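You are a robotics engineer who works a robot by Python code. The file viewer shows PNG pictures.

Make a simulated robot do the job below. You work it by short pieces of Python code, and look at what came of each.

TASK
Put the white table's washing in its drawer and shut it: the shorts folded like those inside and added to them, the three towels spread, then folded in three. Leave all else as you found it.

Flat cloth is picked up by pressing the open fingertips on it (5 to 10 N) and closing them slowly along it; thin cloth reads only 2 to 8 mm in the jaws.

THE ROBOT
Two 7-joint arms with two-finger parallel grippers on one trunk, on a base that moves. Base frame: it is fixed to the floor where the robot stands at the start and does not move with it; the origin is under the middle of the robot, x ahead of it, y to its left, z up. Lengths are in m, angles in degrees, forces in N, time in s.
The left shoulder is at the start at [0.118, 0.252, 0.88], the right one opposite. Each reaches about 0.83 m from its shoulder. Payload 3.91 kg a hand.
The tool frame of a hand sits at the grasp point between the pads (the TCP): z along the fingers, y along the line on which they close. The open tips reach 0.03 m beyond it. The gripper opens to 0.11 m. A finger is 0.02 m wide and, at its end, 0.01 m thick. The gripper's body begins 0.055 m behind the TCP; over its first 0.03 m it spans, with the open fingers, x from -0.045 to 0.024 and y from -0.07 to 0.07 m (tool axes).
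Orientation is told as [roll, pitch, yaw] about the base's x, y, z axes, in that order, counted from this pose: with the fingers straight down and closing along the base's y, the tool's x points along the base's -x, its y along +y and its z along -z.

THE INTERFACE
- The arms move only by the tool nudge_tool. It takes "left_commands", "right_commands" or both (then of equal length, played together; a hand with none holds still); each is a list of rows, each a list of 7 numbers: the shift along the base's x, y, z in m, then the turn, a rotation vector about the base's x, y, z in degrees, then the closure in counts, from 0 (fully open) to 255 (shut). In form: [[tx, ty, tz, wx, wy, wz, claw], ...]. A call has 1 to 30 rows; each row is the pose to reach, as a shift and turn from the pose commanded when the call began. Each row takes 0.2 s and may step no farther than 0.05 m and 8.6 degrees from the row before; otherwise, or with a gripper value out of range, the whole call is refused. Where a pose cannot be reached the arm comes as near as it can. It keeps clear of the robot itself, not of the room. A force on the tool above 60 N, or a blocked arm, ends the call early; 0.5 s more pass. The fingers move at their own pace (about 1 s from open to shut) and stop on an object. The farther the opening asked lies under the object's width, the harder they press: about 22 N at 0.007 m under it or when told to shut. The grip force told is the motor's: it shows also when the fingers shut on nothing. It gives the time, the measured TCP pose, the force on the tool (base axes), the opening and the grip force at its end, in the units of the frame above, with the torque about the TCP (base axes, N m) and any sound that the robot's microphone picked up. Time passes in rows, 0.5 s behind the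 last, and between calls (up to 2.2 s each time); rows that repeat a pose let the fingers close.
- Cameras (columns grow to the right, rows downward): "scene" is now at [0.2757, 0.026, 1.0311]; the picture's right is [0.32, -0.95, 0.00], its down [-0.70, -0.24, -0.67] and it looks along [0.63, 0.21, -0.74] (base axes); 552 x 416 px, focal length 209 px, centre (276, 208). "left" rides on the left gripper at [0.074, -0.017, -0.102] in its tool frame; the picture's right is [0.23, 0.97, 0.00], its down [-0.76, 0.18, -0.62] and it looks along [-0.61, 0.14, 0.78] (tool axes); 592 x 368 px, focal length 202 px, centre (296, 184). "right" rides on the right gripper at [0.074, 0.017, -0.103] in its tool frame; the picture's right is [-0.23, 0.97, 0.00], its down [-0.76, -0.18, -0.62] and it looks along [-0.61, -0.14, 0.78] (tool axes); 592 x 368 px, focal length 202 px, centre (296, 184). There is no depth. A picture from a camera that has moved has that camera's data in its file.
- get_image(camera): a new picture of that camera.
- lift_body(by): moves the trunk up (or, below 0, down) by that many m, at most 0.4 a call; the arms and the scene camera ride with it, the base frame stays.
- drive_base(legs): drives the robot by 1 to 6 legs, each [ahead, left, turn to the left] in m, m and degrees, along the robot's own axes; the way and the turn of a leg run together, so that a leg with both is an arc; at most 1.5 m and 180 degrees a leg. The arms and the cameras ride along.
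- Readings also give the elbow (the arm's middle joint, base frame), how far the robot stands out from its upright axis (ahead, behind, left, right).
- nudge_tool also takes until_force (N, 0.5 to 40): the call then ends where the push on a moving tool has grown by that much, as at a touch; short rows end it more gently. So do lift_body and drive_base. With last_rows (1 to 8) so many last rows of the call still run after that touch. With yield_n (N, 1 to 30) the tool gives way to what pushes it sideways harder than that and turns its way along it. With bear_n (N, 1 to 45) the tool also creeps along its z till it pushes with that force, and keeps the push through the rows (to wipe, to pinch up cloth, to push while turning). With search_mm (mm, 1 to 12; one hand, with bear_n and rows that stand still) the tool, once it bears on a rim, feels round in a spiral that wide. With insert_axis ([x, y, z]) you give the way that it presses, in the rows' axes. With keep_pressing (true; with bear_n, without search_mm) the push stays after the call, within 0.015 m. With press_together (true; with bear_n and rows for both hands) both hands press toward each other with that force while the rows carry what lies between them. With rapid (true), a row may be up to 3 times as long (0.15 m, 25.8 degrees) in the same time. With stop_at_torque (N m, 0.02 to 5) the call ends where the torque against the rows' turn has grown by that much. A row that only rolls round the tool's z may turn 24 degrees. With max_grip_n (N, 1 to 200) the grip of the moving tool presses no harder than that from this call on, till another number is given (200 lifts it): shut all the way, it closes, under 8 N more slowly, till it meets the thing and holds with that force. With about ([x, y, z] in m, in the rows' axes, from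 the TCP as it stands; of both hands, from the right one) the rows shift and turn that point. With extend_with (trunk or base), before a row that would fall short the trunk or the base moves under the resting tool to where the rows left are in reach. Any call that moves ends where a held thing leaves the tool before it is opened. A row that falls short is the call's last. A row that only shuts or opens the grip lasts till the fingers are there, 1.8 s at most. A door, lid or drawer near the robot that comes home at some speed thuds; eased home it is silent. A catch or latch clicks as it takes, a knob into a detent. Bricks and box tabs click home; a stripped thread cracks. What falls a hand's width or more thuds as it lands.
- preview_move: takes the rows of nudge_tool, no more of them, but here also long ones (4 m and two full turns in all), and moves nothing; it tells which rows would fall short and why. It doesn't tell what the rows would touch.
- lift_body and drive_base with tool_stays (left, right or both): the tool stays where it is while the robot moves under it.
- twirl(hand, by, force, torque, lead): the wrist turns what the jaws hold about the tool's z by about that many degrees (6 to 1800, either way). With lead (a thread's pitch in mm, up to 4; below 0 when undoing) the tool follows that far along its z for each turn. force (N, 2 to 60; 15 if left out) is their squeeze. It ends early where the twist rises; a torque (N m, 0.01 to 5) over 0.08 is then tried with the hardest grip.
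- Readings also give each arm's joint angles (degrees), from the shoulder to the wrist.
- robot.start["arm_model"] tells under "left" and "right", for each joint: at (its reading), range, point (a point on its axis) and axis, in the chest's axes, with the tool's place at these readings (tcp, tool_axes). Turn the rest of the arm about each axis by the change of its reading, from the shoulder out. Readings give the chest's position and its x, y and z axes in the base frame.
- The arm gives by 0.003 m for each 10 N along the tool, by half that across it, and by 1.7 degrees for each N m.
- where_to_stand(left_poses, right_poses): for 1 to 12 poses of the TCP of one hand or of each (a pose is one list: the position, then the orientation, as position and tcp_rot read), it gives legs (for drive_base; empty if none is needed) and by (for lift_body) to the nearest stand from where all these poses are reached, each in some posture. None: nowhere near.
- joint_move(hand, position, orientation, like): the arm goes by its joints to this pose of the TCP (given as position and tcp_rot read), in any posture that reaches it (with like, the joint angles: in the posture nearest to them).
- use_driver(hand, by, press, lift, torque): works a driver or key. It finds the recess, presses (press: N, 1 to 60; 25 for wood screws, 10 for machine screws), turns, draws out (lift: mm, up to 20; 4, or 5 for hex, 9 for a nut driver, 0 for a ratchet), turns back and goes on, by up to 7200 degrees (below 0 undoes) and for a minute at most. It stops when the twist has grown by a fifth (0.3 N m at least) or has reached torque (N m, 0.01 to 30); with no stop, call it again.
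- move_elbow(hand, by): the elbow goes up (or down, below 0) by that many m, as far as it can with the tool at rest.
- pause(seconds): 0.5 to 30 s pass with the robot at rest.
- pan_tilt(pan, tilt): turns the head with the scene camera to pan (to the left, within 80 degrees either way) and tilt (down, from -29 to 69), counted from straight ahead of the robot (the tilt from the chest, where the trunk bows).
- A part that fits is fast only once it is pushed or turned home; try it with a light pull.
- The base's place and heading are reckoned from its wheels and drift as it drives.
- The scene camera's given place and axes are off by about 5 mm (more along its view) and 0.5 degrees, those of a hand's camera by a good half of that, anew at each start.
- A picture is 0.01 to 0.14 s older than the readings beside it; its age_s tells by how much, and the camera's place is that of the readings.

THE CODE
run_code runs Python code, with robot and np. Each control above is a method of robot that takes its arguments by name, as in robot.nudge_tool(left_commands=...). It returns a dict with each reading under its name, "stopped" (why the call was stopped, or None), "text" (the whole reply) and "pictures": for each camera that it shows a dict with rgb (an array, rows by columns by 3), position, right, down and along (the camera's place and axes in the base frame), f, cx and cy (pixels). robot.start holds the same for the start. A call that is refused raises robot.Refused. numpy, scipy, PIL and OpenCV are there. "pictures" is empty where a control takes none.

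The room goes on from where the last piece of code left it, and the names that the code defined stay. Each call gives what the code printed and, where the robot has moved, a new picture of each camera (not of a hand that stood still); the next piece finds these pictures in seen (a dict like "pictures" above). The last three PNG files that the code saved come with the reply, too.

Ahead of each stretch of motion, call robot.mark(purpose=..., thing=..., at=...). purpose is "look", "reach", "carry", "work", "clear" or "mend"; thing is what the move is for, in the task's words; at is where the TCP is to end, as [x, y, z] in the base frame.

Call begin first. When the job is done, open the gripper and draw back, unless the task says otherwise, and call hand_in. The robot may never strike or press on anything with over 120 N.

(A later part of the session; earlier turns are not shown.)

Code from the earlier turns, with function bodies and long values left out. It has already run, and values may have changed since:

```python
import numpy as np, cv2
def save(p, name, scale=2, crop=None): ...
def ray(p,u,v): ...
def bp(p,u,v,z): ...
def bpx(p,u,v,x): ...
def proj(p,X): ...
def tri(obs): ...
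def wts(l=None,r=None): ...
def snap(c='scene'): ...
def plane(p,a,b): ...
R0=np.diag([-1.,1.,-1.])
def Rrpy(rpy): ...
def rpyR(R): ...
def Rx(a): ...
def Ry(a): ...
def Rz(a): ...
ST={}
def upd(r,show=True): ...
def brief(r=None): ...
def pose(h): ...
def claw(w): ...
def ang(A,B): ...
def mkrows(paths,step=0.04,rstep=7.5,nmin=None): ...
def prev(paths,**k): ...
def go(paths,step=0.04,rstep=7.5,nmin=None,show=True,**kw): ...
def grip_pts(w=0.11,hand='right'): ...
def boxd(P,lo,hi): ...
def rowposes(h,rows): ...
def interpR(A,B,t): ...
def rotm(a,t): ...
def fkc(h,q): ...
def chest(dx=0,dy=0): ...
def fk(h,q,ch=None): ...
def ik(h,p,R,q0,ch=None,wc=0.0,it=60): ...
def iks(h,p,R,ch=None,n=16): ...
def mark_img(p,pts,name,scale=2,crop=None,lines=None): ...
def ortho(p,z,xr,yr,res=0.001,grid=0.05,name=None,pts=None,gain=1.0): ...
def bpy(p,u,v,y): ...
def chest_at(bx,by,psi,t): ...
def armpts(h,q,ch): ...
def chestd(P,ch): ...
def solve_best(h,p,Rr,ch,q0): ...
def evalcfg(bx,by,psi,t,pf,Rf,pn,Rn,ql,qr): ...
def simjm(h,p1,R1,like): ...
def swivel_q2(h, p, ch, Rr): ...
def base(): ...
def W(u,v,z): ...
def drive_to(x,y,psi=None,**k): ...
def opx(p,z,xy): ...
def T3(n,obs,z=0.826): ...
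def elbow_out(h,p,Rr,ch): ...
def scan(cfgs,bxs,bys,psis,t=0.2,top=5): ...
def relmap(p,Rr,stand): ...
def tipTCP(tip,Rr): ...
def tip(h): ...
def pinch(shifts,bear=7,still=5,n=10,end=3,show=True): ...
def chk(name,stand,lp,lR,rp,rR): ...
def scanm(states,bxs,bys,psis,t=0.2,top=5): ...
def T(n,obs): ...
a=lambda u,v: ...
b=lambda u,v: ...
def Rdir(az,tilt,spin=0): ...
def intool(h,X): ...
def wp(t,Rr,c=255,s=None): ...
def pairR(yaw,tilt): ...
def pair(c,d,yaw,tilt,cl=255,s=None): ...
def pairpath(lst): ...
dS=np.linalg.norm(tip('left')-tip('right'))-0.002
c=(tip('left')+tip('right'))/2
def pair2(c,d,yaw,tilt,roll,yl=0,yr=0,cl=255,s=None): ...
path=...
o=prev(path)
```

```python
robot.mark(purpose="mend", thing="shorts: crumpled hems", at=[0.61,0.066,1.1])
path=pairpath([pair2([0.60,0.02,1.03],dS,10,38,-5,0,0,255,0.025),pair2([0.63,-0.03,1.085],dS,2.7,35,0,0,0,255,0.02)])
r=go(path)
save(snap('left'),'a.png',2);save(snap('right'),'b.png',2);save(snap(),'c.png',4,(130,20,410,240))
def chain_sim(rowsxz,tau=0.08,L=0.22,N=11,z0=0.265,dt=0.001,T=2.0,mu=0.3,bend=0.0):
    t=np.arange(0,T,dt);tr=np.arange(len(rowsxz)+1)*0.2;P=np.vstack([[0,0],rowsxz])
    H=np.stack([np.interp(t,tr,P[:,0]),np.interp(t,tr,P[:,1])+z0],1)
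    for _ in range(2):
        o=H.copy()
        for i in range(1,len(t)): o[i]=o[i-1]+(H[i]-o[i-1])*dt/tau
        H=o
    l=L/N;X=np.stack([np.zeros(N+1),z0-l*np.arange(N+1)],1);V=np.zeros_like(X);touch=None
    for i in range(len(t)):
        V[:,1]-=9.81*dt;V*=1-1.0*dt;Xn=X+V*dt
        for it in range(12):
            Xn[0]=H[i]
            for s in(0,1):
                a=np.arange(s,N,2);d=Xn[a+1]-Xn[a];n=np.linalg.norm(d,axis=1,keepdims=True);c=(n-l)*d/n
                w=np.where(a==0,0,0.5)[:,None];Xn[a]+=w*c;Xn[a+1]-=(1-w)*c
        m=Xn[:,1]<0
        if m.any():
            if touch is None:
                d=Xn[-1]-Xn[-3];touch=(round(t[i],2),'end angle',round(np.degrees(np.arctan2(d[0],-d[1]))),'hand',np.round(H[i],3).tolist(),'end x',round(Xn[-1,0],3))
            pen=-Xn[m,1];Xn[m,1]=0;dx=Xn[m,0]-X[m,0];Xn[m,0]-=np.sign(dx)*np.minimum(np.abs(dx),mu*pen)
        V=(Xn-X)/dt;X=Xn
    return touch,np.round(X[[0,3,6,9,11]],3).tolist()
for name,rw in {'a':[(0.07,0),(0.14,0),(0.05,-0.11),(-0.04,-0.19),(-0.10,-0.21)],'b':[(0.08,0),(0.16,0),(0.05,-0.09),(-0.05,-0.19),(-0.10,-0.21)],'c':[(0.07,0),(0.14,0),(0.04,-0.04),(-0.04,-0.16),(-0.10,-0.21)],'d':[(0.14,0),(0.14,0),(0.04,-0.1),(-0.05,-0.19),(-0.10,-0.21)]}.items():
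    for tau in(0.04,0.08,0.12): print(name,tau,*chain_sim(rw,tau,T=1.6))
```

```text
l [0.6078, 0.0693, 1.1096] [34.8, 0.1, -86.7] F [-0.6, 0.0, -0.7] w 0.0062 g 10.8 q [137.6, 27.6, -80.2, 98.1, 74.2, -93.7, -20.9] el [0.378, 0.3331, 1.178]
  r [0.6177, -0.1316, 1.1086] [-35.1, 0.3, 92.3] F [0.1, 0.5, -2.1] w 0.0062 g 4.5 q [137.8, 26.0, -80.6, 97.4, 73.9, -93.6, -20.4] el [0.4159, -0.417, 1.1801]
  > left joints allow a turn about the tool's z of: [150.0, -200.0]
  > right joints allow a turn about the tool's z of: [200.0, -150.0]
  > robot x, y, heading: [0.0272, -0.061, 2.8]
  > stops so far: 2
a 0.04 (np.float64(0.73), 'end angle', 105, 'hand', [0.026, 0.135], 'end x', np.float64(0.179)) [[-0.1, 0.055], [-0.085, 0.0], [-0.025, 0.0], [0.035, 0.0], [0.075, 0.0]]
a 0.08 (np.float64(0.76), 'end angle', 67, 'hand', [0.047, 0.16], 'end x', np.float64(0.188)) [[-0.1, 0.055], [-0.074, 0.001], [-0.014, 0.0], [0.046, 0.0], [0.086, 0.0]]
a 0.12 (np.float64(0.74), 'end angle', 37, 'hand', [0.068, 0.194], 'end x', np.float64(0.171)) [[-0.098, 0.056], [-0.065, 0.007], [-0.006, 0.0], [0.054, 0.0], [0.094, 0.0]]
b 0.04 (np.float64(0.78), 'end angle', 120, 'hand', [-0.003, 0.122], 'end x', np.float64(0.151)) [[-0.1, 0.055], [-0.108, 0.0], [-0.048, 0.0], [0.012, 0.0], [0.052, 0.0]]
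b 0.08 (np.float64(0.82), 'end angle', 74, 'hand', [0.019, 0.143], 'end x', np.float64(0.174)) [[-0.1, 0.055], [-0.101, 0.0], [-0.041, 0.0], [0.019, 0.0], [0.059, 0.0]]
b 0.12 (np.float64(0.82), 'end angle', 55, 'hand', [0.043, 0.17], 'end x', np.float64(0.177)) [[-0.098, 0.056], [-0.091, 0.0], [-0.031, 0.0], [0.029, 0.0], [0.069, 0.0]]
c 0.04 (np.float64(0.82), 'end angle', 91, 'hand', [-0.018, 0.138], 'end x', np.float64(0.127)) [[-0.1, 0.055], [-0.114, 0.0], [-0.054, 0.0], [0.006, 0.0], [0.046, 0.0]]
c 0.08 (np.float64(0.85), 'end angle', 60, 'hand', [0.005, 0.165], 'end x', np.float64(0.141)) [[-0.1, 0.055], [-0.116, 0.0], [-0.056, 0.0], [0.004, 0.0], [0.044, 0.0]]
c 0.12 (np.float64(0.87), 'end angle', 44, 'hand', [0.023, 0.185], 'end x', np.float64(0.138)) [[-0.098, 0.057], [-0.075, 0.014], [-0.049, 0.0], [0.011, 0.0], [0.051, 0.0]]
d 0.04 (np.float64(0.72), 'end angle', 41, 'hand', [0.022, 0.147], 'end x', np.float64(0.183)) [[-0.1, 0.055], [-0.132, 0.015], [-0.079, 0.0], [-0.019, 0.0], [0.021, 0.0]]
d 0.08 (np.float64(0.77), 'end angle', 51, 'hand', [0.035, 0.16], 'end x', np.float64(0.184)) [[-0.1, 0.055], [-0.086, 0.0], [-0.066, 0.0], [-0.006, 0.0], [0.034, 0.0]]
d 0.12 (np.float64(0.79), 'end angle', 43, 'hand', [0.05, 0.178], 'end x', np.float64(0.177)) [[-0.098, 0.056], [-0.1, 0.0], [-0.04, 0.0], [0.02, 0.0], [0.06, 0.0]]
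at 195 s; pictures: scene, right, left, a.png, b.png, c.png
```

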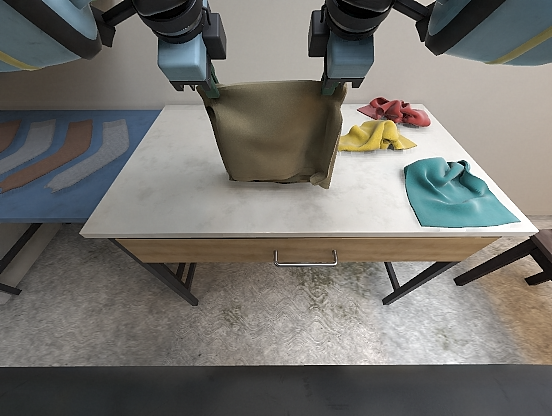

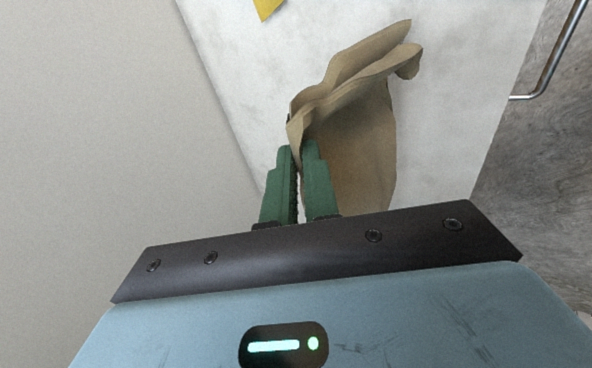

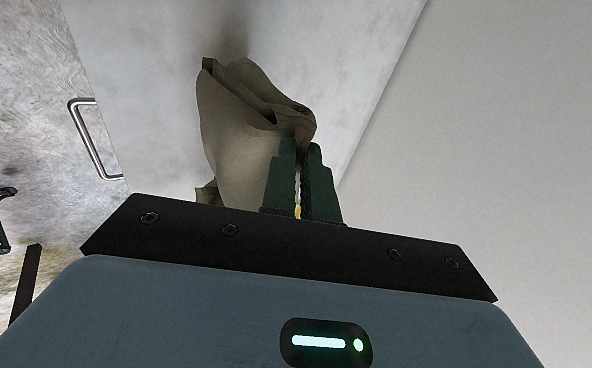

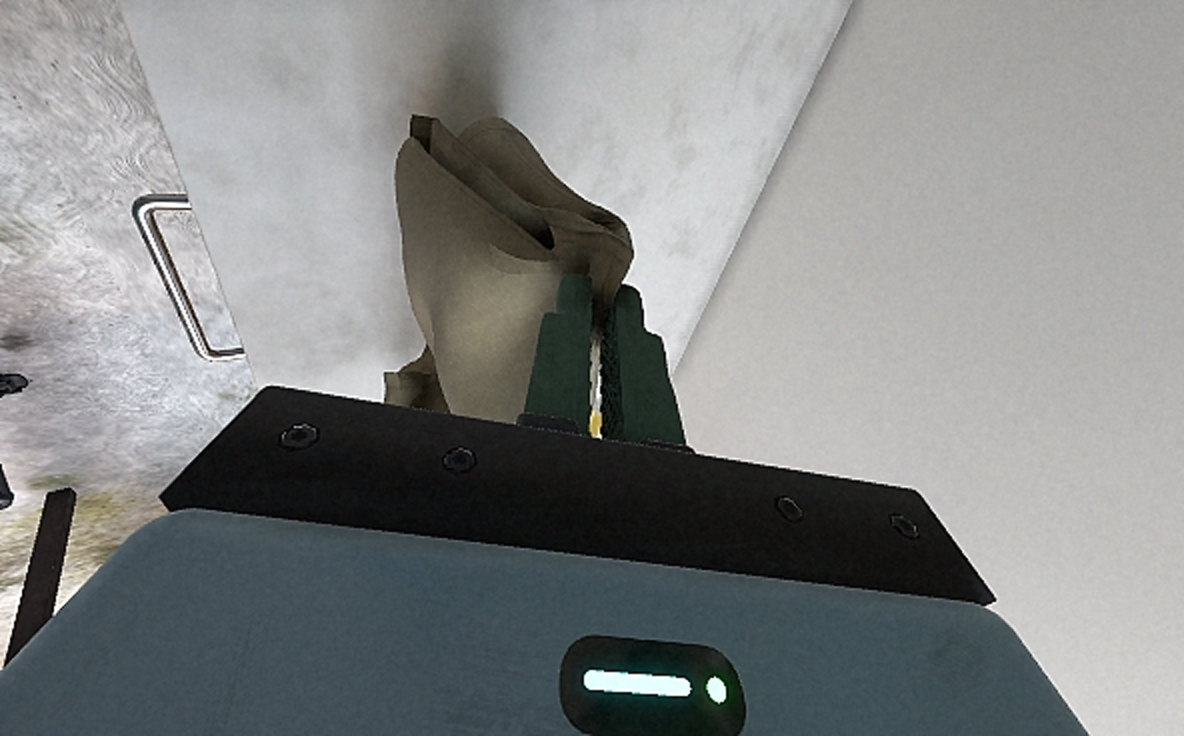

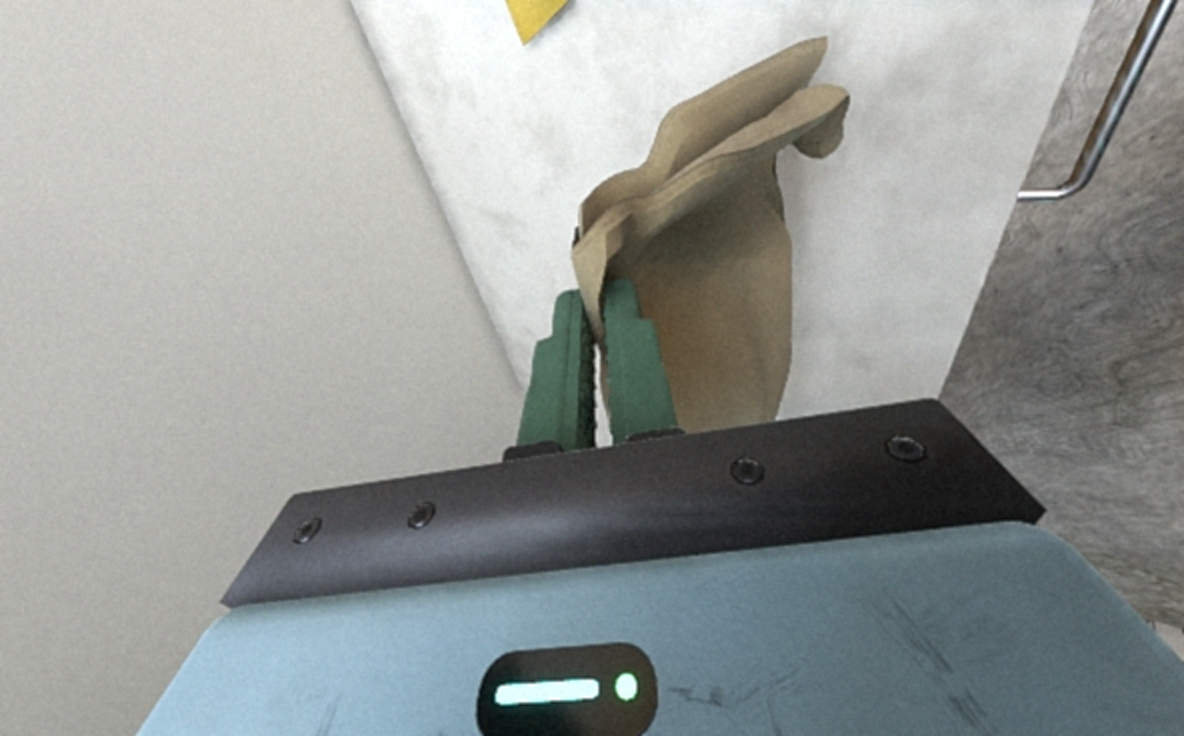

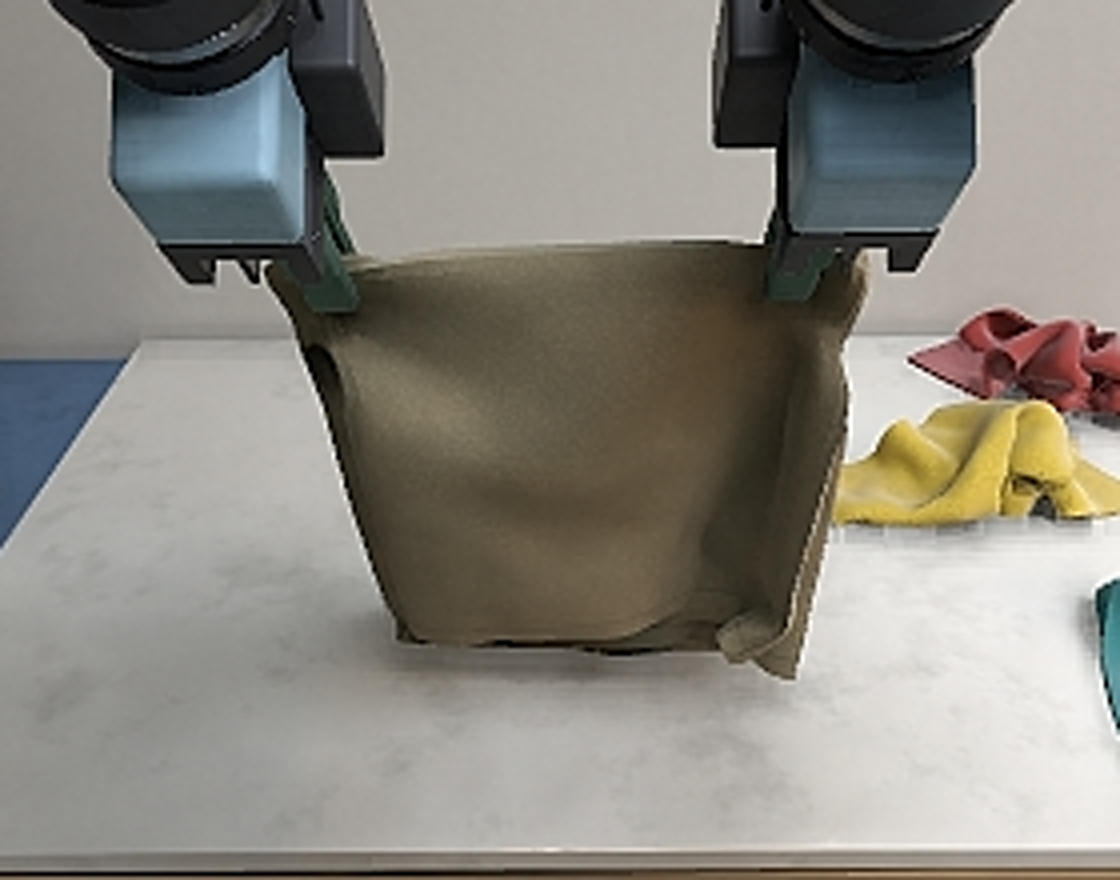

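```python
e=Rz(2.7)@np.array([1,0,0])
rw=[[float(a*e[0]),float(a*e[1]),b,0,0,0,255] for a,b in [(0.08,0),(0.16,0),(0.05,-0.09),(-0.04,-0.19),(-0.09,-0.21)]]
o=robot.preview_move(left_commands=rw,right_commands=rw);print(o['text'])
if 'every row' in o['text']:
    robot.mark(purpose="carry", thing="shorts", at=[0.46,0.065,0.86])
    t0=ST['time_s']
    r=upd(robot.nudge_tool(left_commands=rw,right_commands=rw,rapid=True));print(ST['time_s']-t0)
    save(snap('left'),'a.png',2);save(snap('right'),'b.png',2);save(snap(),'c.png',4,(130,80,410,270))
```

```text
every row is in reach
  l [0.5182, 0.0655, 0.9001] [35.0, 0.0, -87.0] F [-0.1, -0.3, 0.1] w 0.0055 g 22.3 q [118.7, 34.0, -93.4, 125.7, 50.9, -89.0, 3.4] el [0.3749, 0.3658, 1.073]
  r [0.5279, -0.1365, 0.8992] [-35.0, 0.1, 92.4] F [0.3, 0.1, -0.5] w 0.0062 g 5.0 q [118.3, 32.0, -93.2, 124.6, 50.8, -89.8, 3.9] el [0.419, -0.449, 1.0697]
  > left joints allow a turn about the tool's z of: [210.0, -200.0]
  > right joints allow a turn about the tool's z of: [200.0, -210.0]
  > robot x, y, heading: [0.0271, -0.0609, 2.8]
  > stops so far: 2
5.600000000000023
at 199 s; pictures: scene, right, left, a.png, b.png, c.png
```

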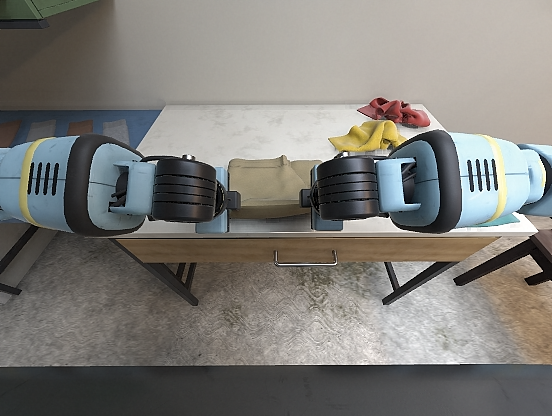

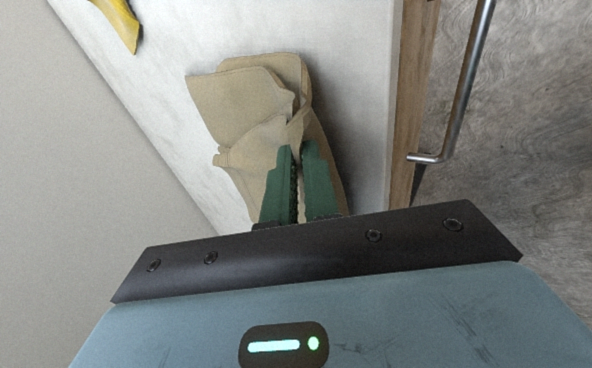

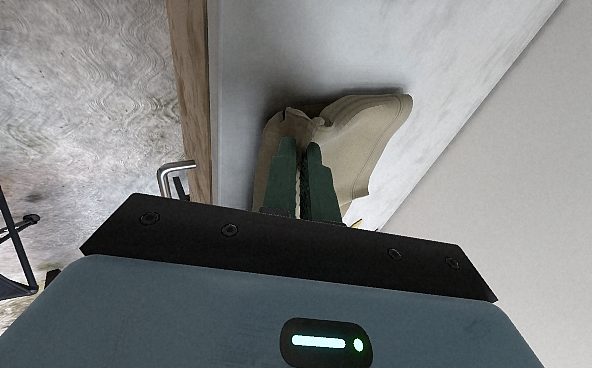

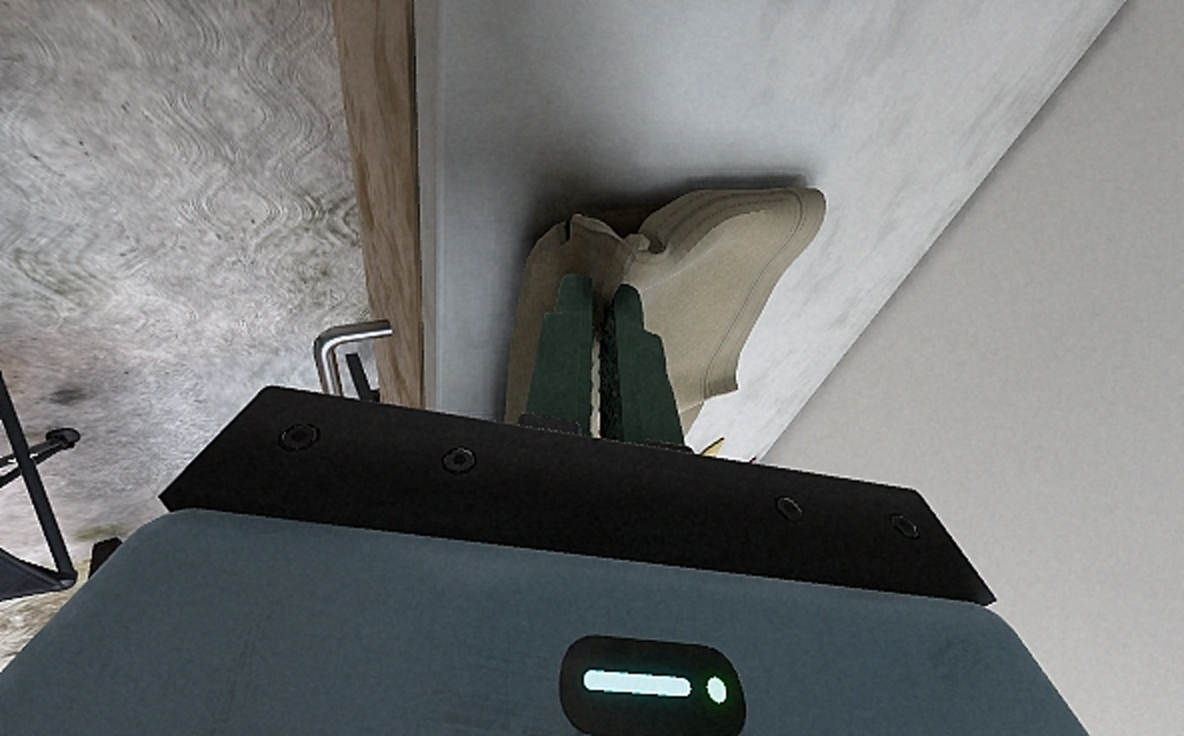

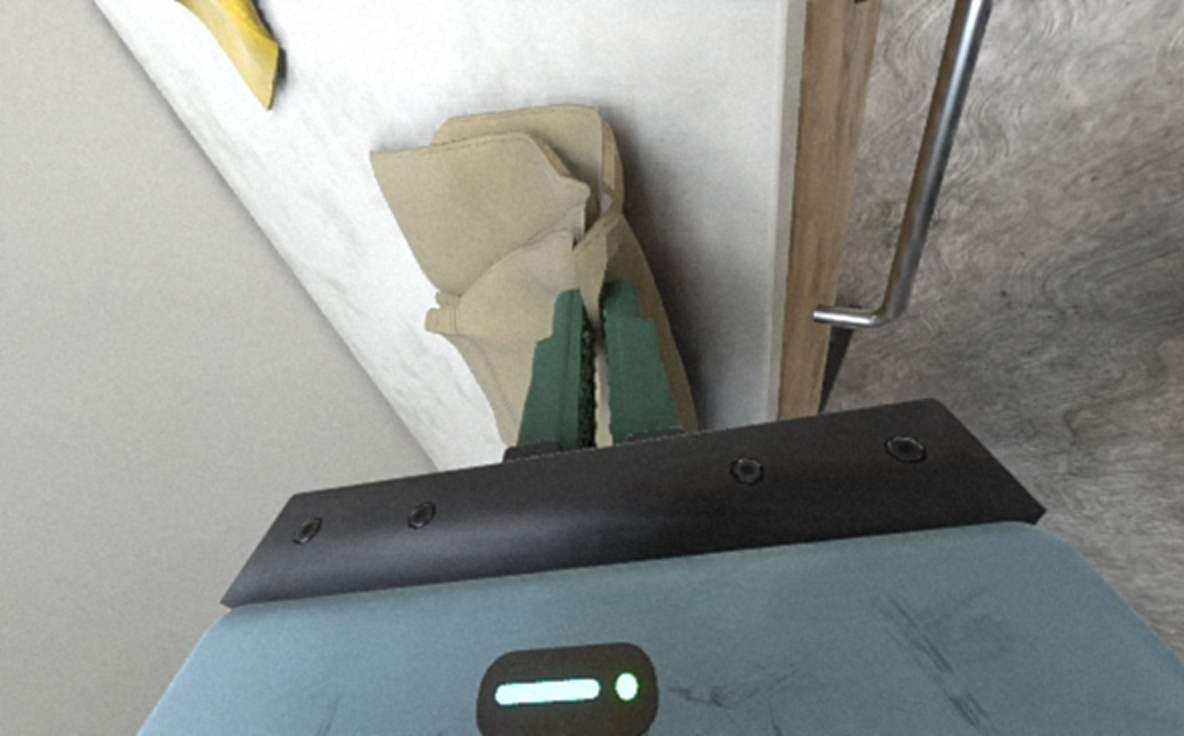

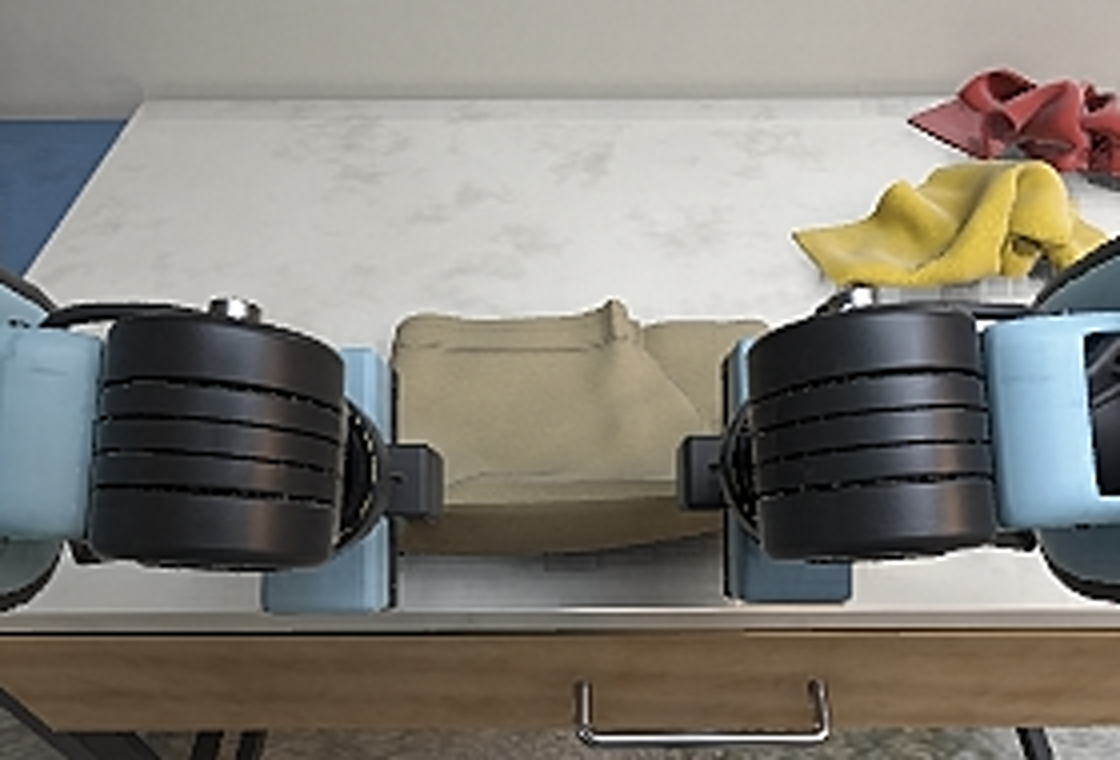

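```python
RC=snap('right');LC=snap('left')
print(tip('left'),tip('right'))
ortho(RC,0.824,(0.47,0.8),(-0.3,0.05),res=0.0004,name='a.png');save(RC,'b.png',8,(175,40,325,130));ortho(LC,0.824,(0.47,0.8),(-0.15,0.2),res=0.0004,name='c.png');
```

```text
[0.53538371 0.06640056 0.87552544] [ 0.545094   -0.13582229  0.87462548]
at 199 s; pictures: a.png, b.png, c.png
```

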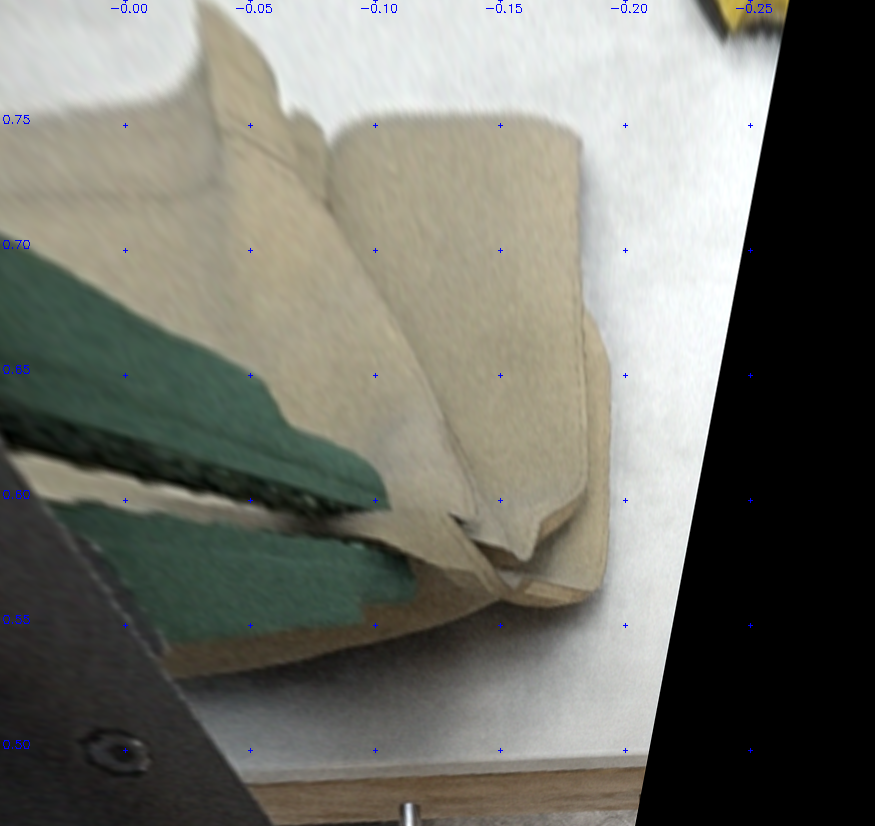

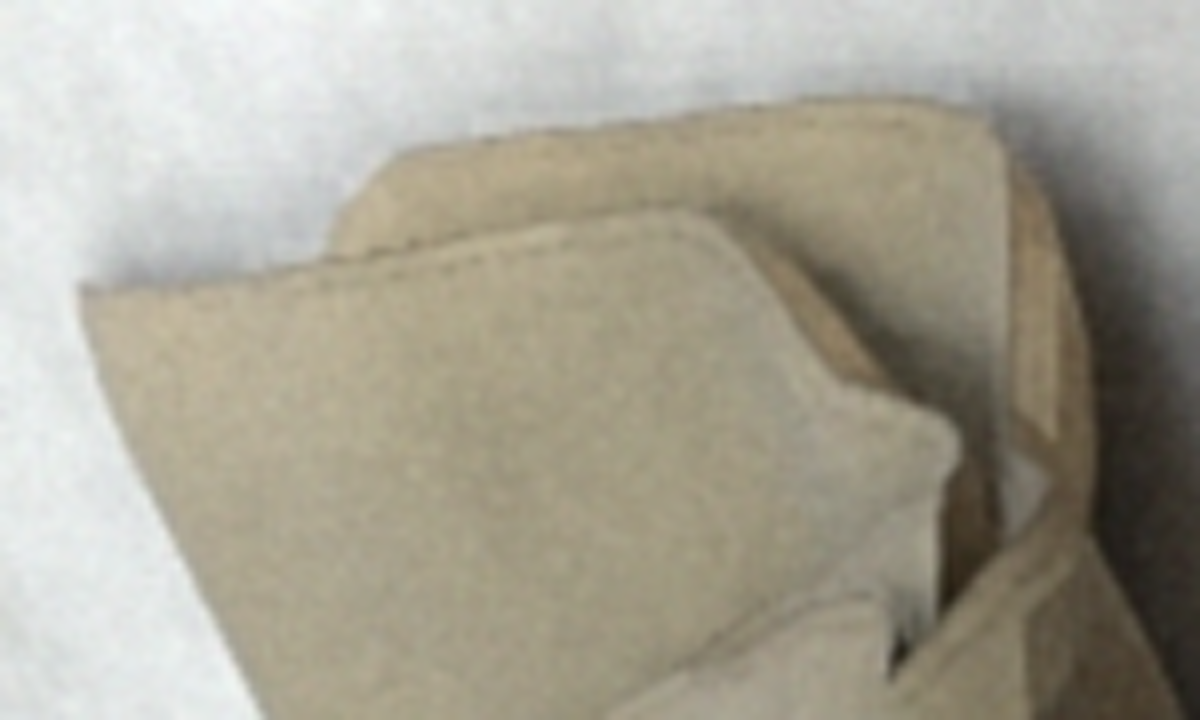

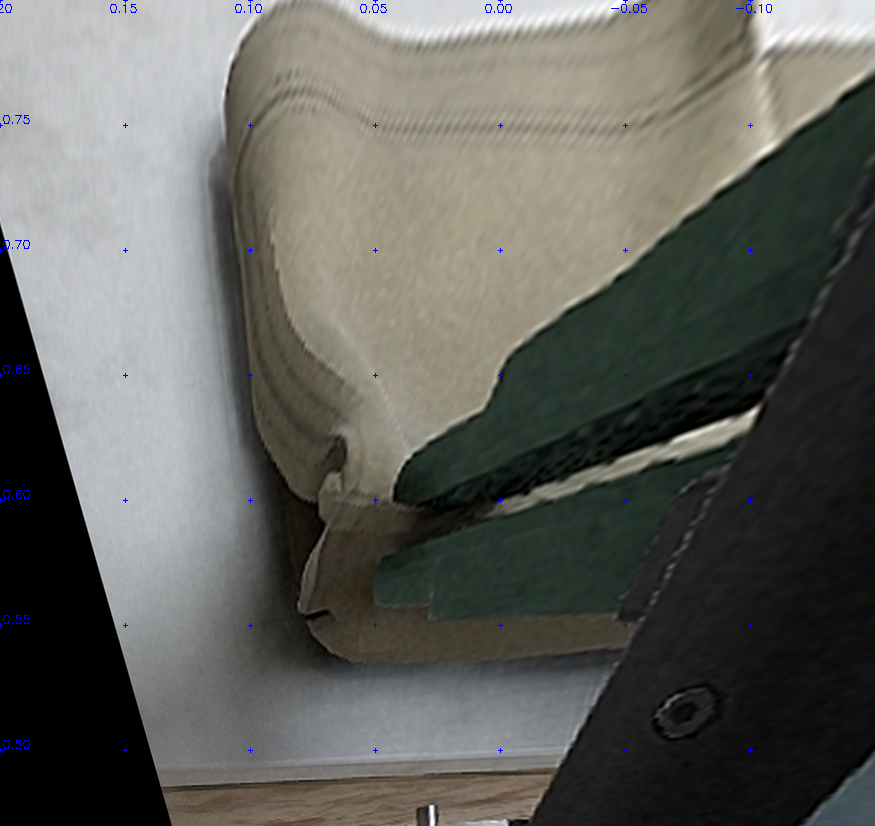

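```python
yc=-0.035
path=pairpath([pair([0.505,yc,0.858],dS,2.3,45,255,0.012),pair([0.468,yc,0.836],dS,2.3,58,255,0.012)])
o=prev(path)
if 'every row' in o['text']:
    r=go(path,rstep=4)
    save(snap('left'),'a.png',2);save(snap('right'),'b.png',2)
```

```text
rows 9
every row is in reach
  l [0.4382, 0.0647, 0.852] [57.9, 0.1, -87.8] F [0.3, 0.1, 1.2] w 0.0055 g 22.4 q [109.3, 29.2, -112.7, 142.3, 8.7, -107.5, 22.2] el [0.3788, 0.3431, 1.013]
  r [0.4464, -0.1356, 0.8518] [-57.9, 0.0, 92.2] F [0.8, 0.0, -0.8] w 0.0062 g 4.5 q [109.8, 24.5, -112.4, 140.2, 11.5, -110.1, 24.8] el [0.425, -0.4101, 1.0129]
  > left joints allow a turn about the tool's z of: [240.0, -240.0]
  > right joints allow a turn about the tool's z of: [240.0, -150.0]
  > robot x, y, heading: [0.0272, -0.0609, 2.8]
  > stops so far: 2
at 201 s; pictures: scene, right, left, a.png, b.png
```

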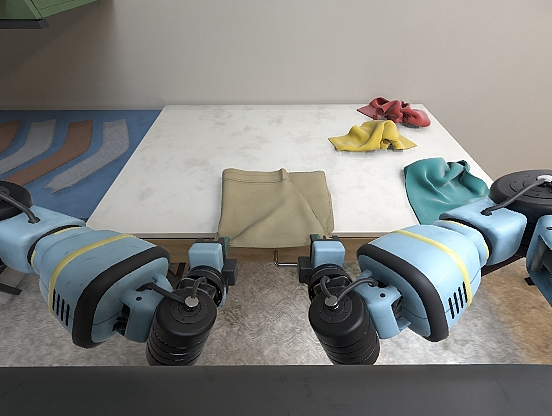

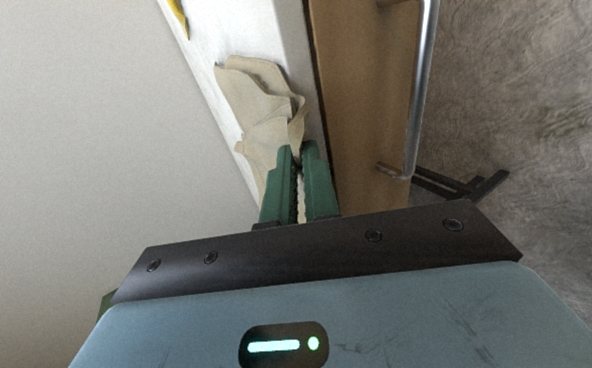

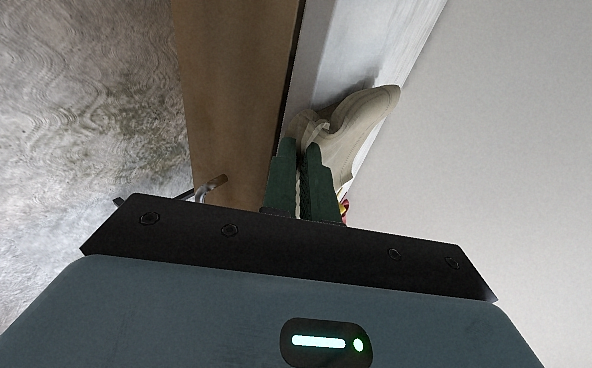

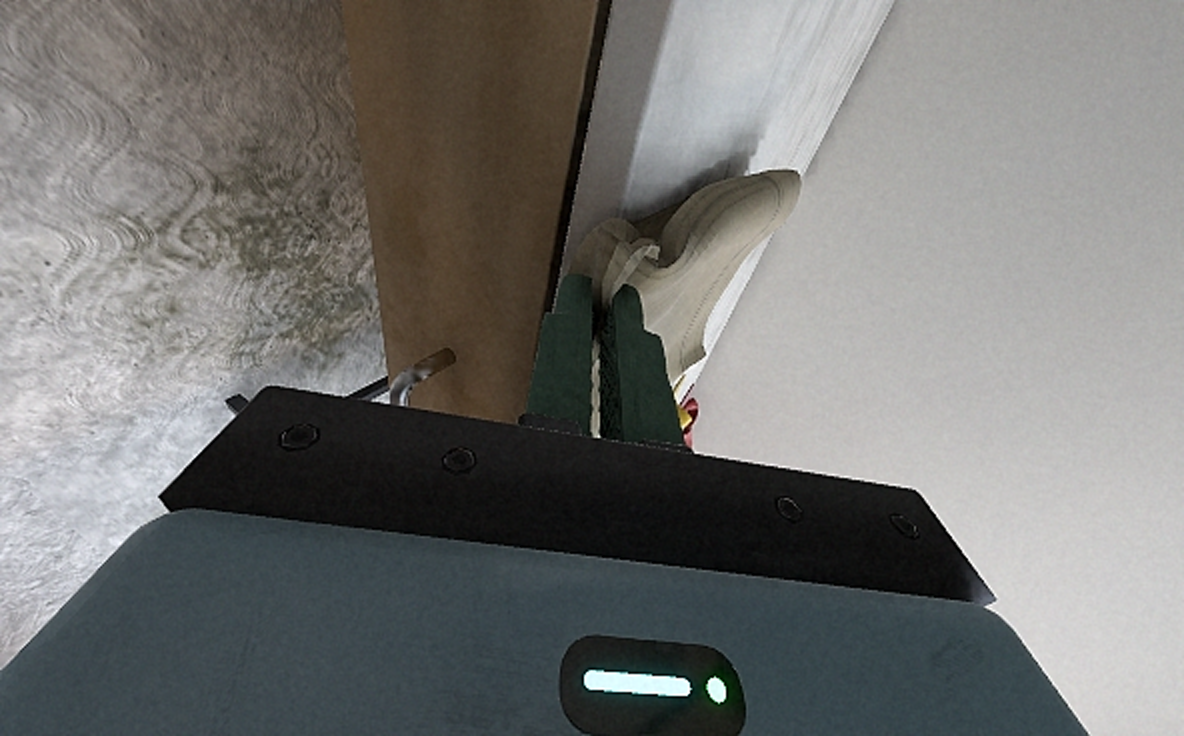

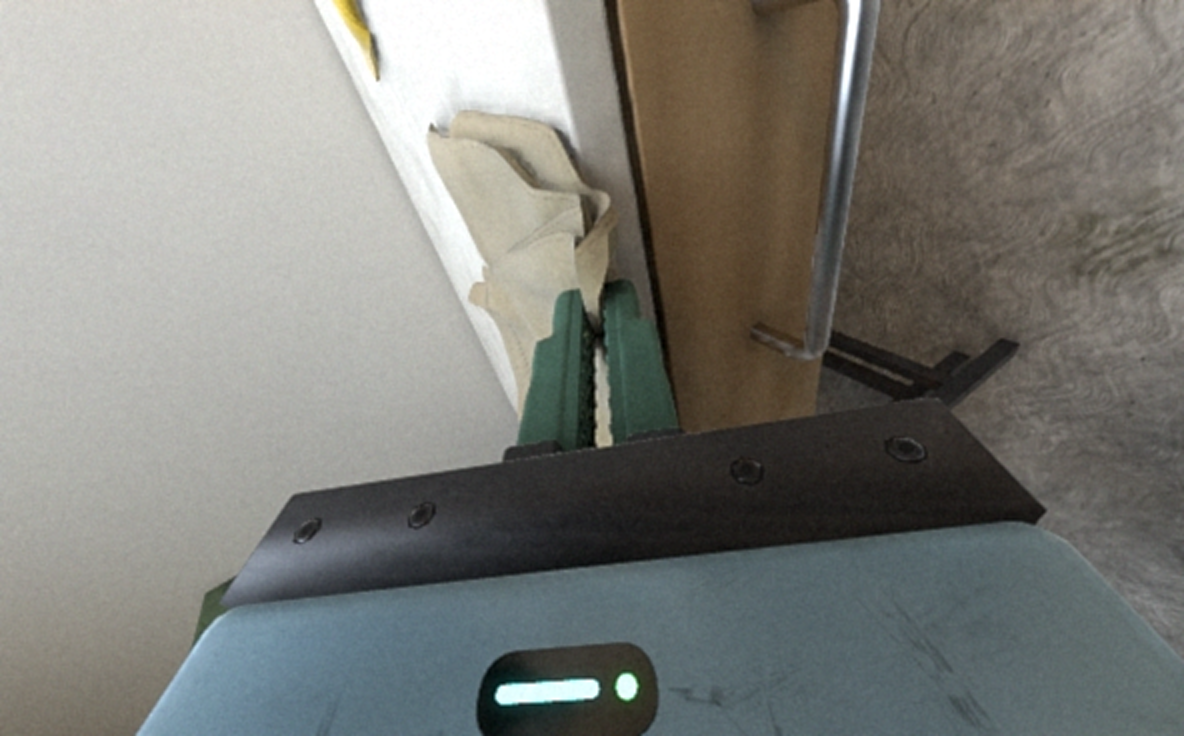

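```python
robot.mark(purpose="clear", thing="shorts", at=[0.25,-0.135,0.85])
r=go({h:[(pose(h)[0]+[0,0,0.0],None,claw(0.05))] for h in('left','right')})
sC=snap();save(snap('left'),'a.png',2);save(snap('right'),'b.png',2);ortho(sC,0.83,(0.4,0.8),(-0.3,0.2),res=0.0006,name='c.png');
```

```text
l [0.4383, 0.0646, 0.8519] [57.9, 0.2, -87.8] F [-0.3, 0.5, 0.6] w 0.0495 g 0.0 q [109.3, 29.2, -112.6, 142.3, 8.8, -107.5, 22.2] el [0.3788, 0.3431, 1.013]
  r [0.4465, -0.1356, 0.8517] [-57.9, 0.1, 92.1] F [0.5, -0.3, -0.5] w 0.0503 g 0.0 q [109.8, 24.5, -112.4, 140.2, 11.6, -110.1, 24.8] el [0.425, -0.4101, 1.0129]
  > left joints allow a turn about the tool's z of: [240.0, -240.0]
  > right joints allow a turn about the tool's z of: [240.0, -150.0]
  > robot x, y, heading: [0.0272, -0.0609, 2.8]
  > stops so far: 2
at 202 s; pictures: scene, right, left, a.png, b.png, c.png
```

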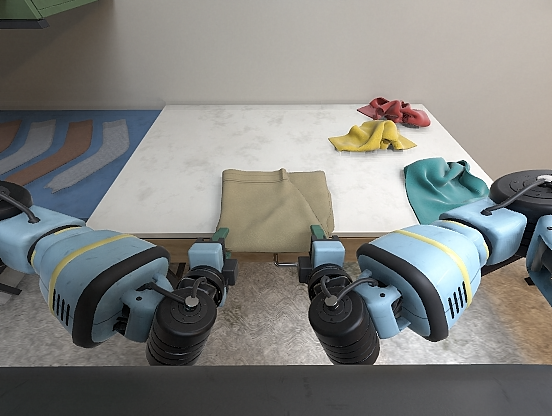

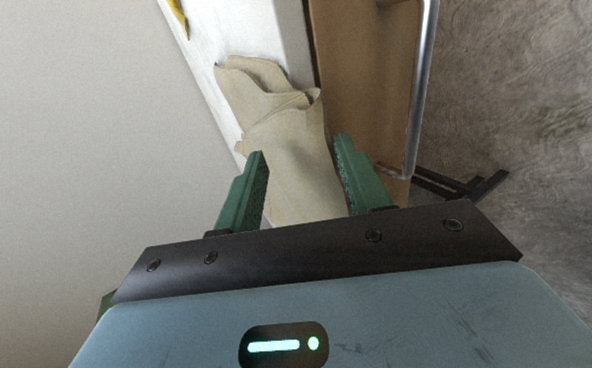

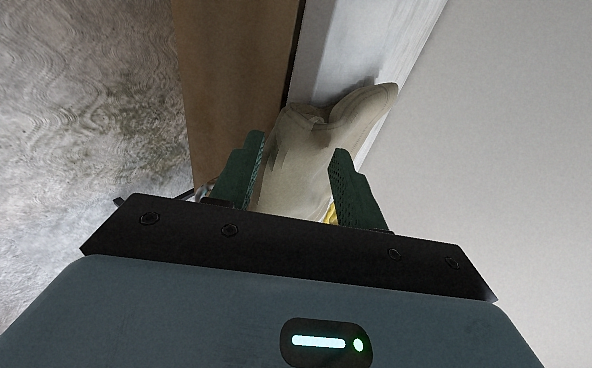

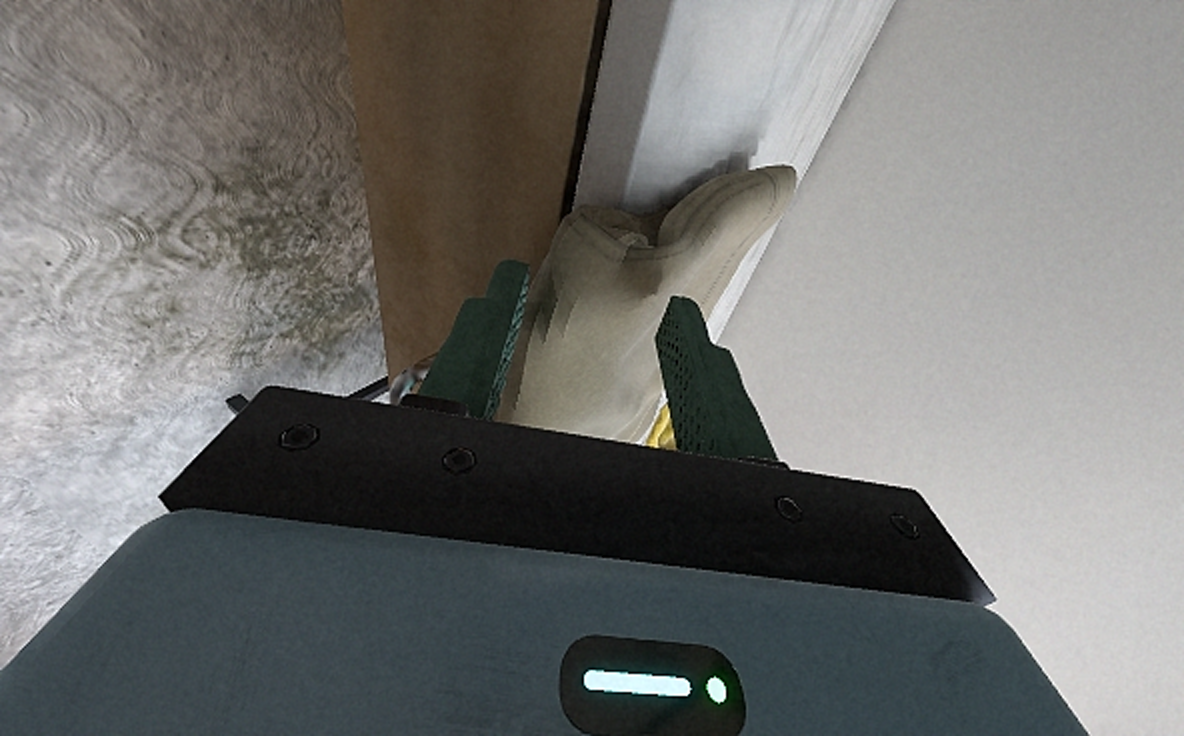

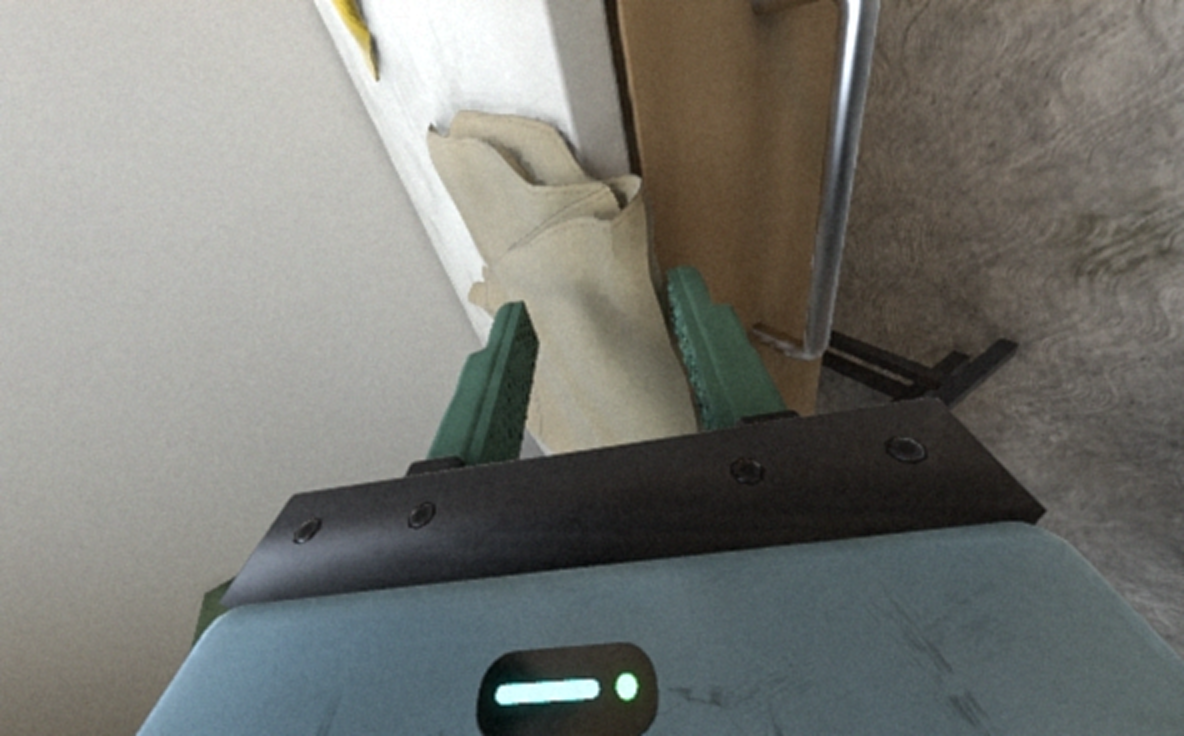

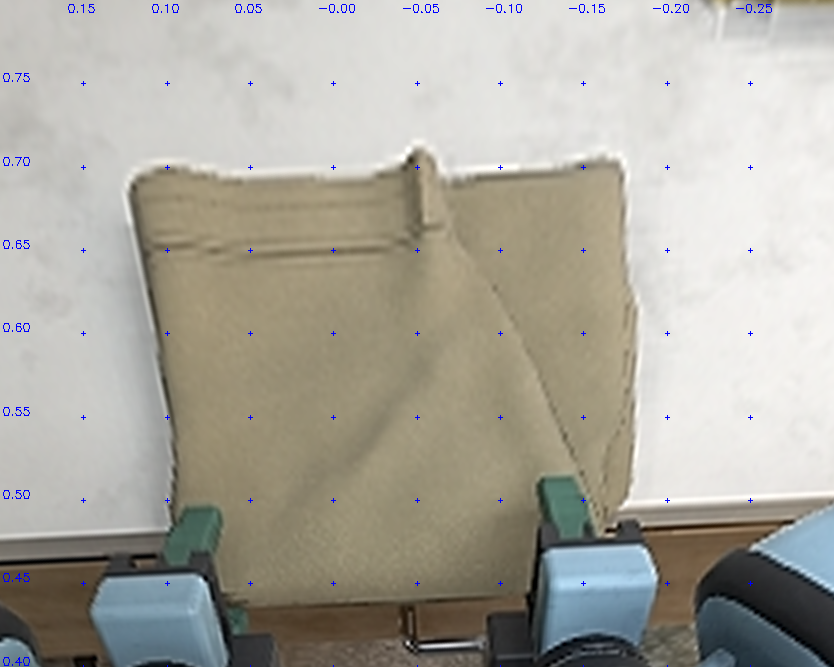

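```python
RD=snap('right');LD=snap('left')
def barfit(pls,y):
    A=np.array([[n[0],n[2]] for n,d in pls]);b=np.array([d-n[1]*y for n,d in pls])
    x=np.linalg.lstsq(A,b,rcond=None)[0];return np.round(x,4),np.round(A@x-b,4)
r=drive_to(-0.19,-0.07,2.5)
sD=snap();RE=snap('right')
save(sD,'a.png',5,(190,110,390,250));save(RE,'b.png',2)
```

```text
l [0.2195, 0.0544, 0.8521] [57.9, 0.2, -87.9] F [-0.4, 0.3, 0.5] w 0.0495 g 0.1 q [109.3, 29.2, -112.6, 142.3, 8.8, -107.5, 22.2] el [0.1612, 0.333, 1.013]
  r [0.2277, -0.1461, 0.852] [-57.9, 0.0, 92.0] F [0.2, -0.1, -0.5] w 0.0503 g 0.1 q [109.8, 24.6, -112.4, 140.2, 11.5, -110.0, 24.8] el [0.206, -0.4209, 1.014]
  > robot x, y, heading: [-0.1886, -0.0755, 2.5]
  > stops so far: 2
at 204 s; pictures: scene, right, left, a.png, b.png
```

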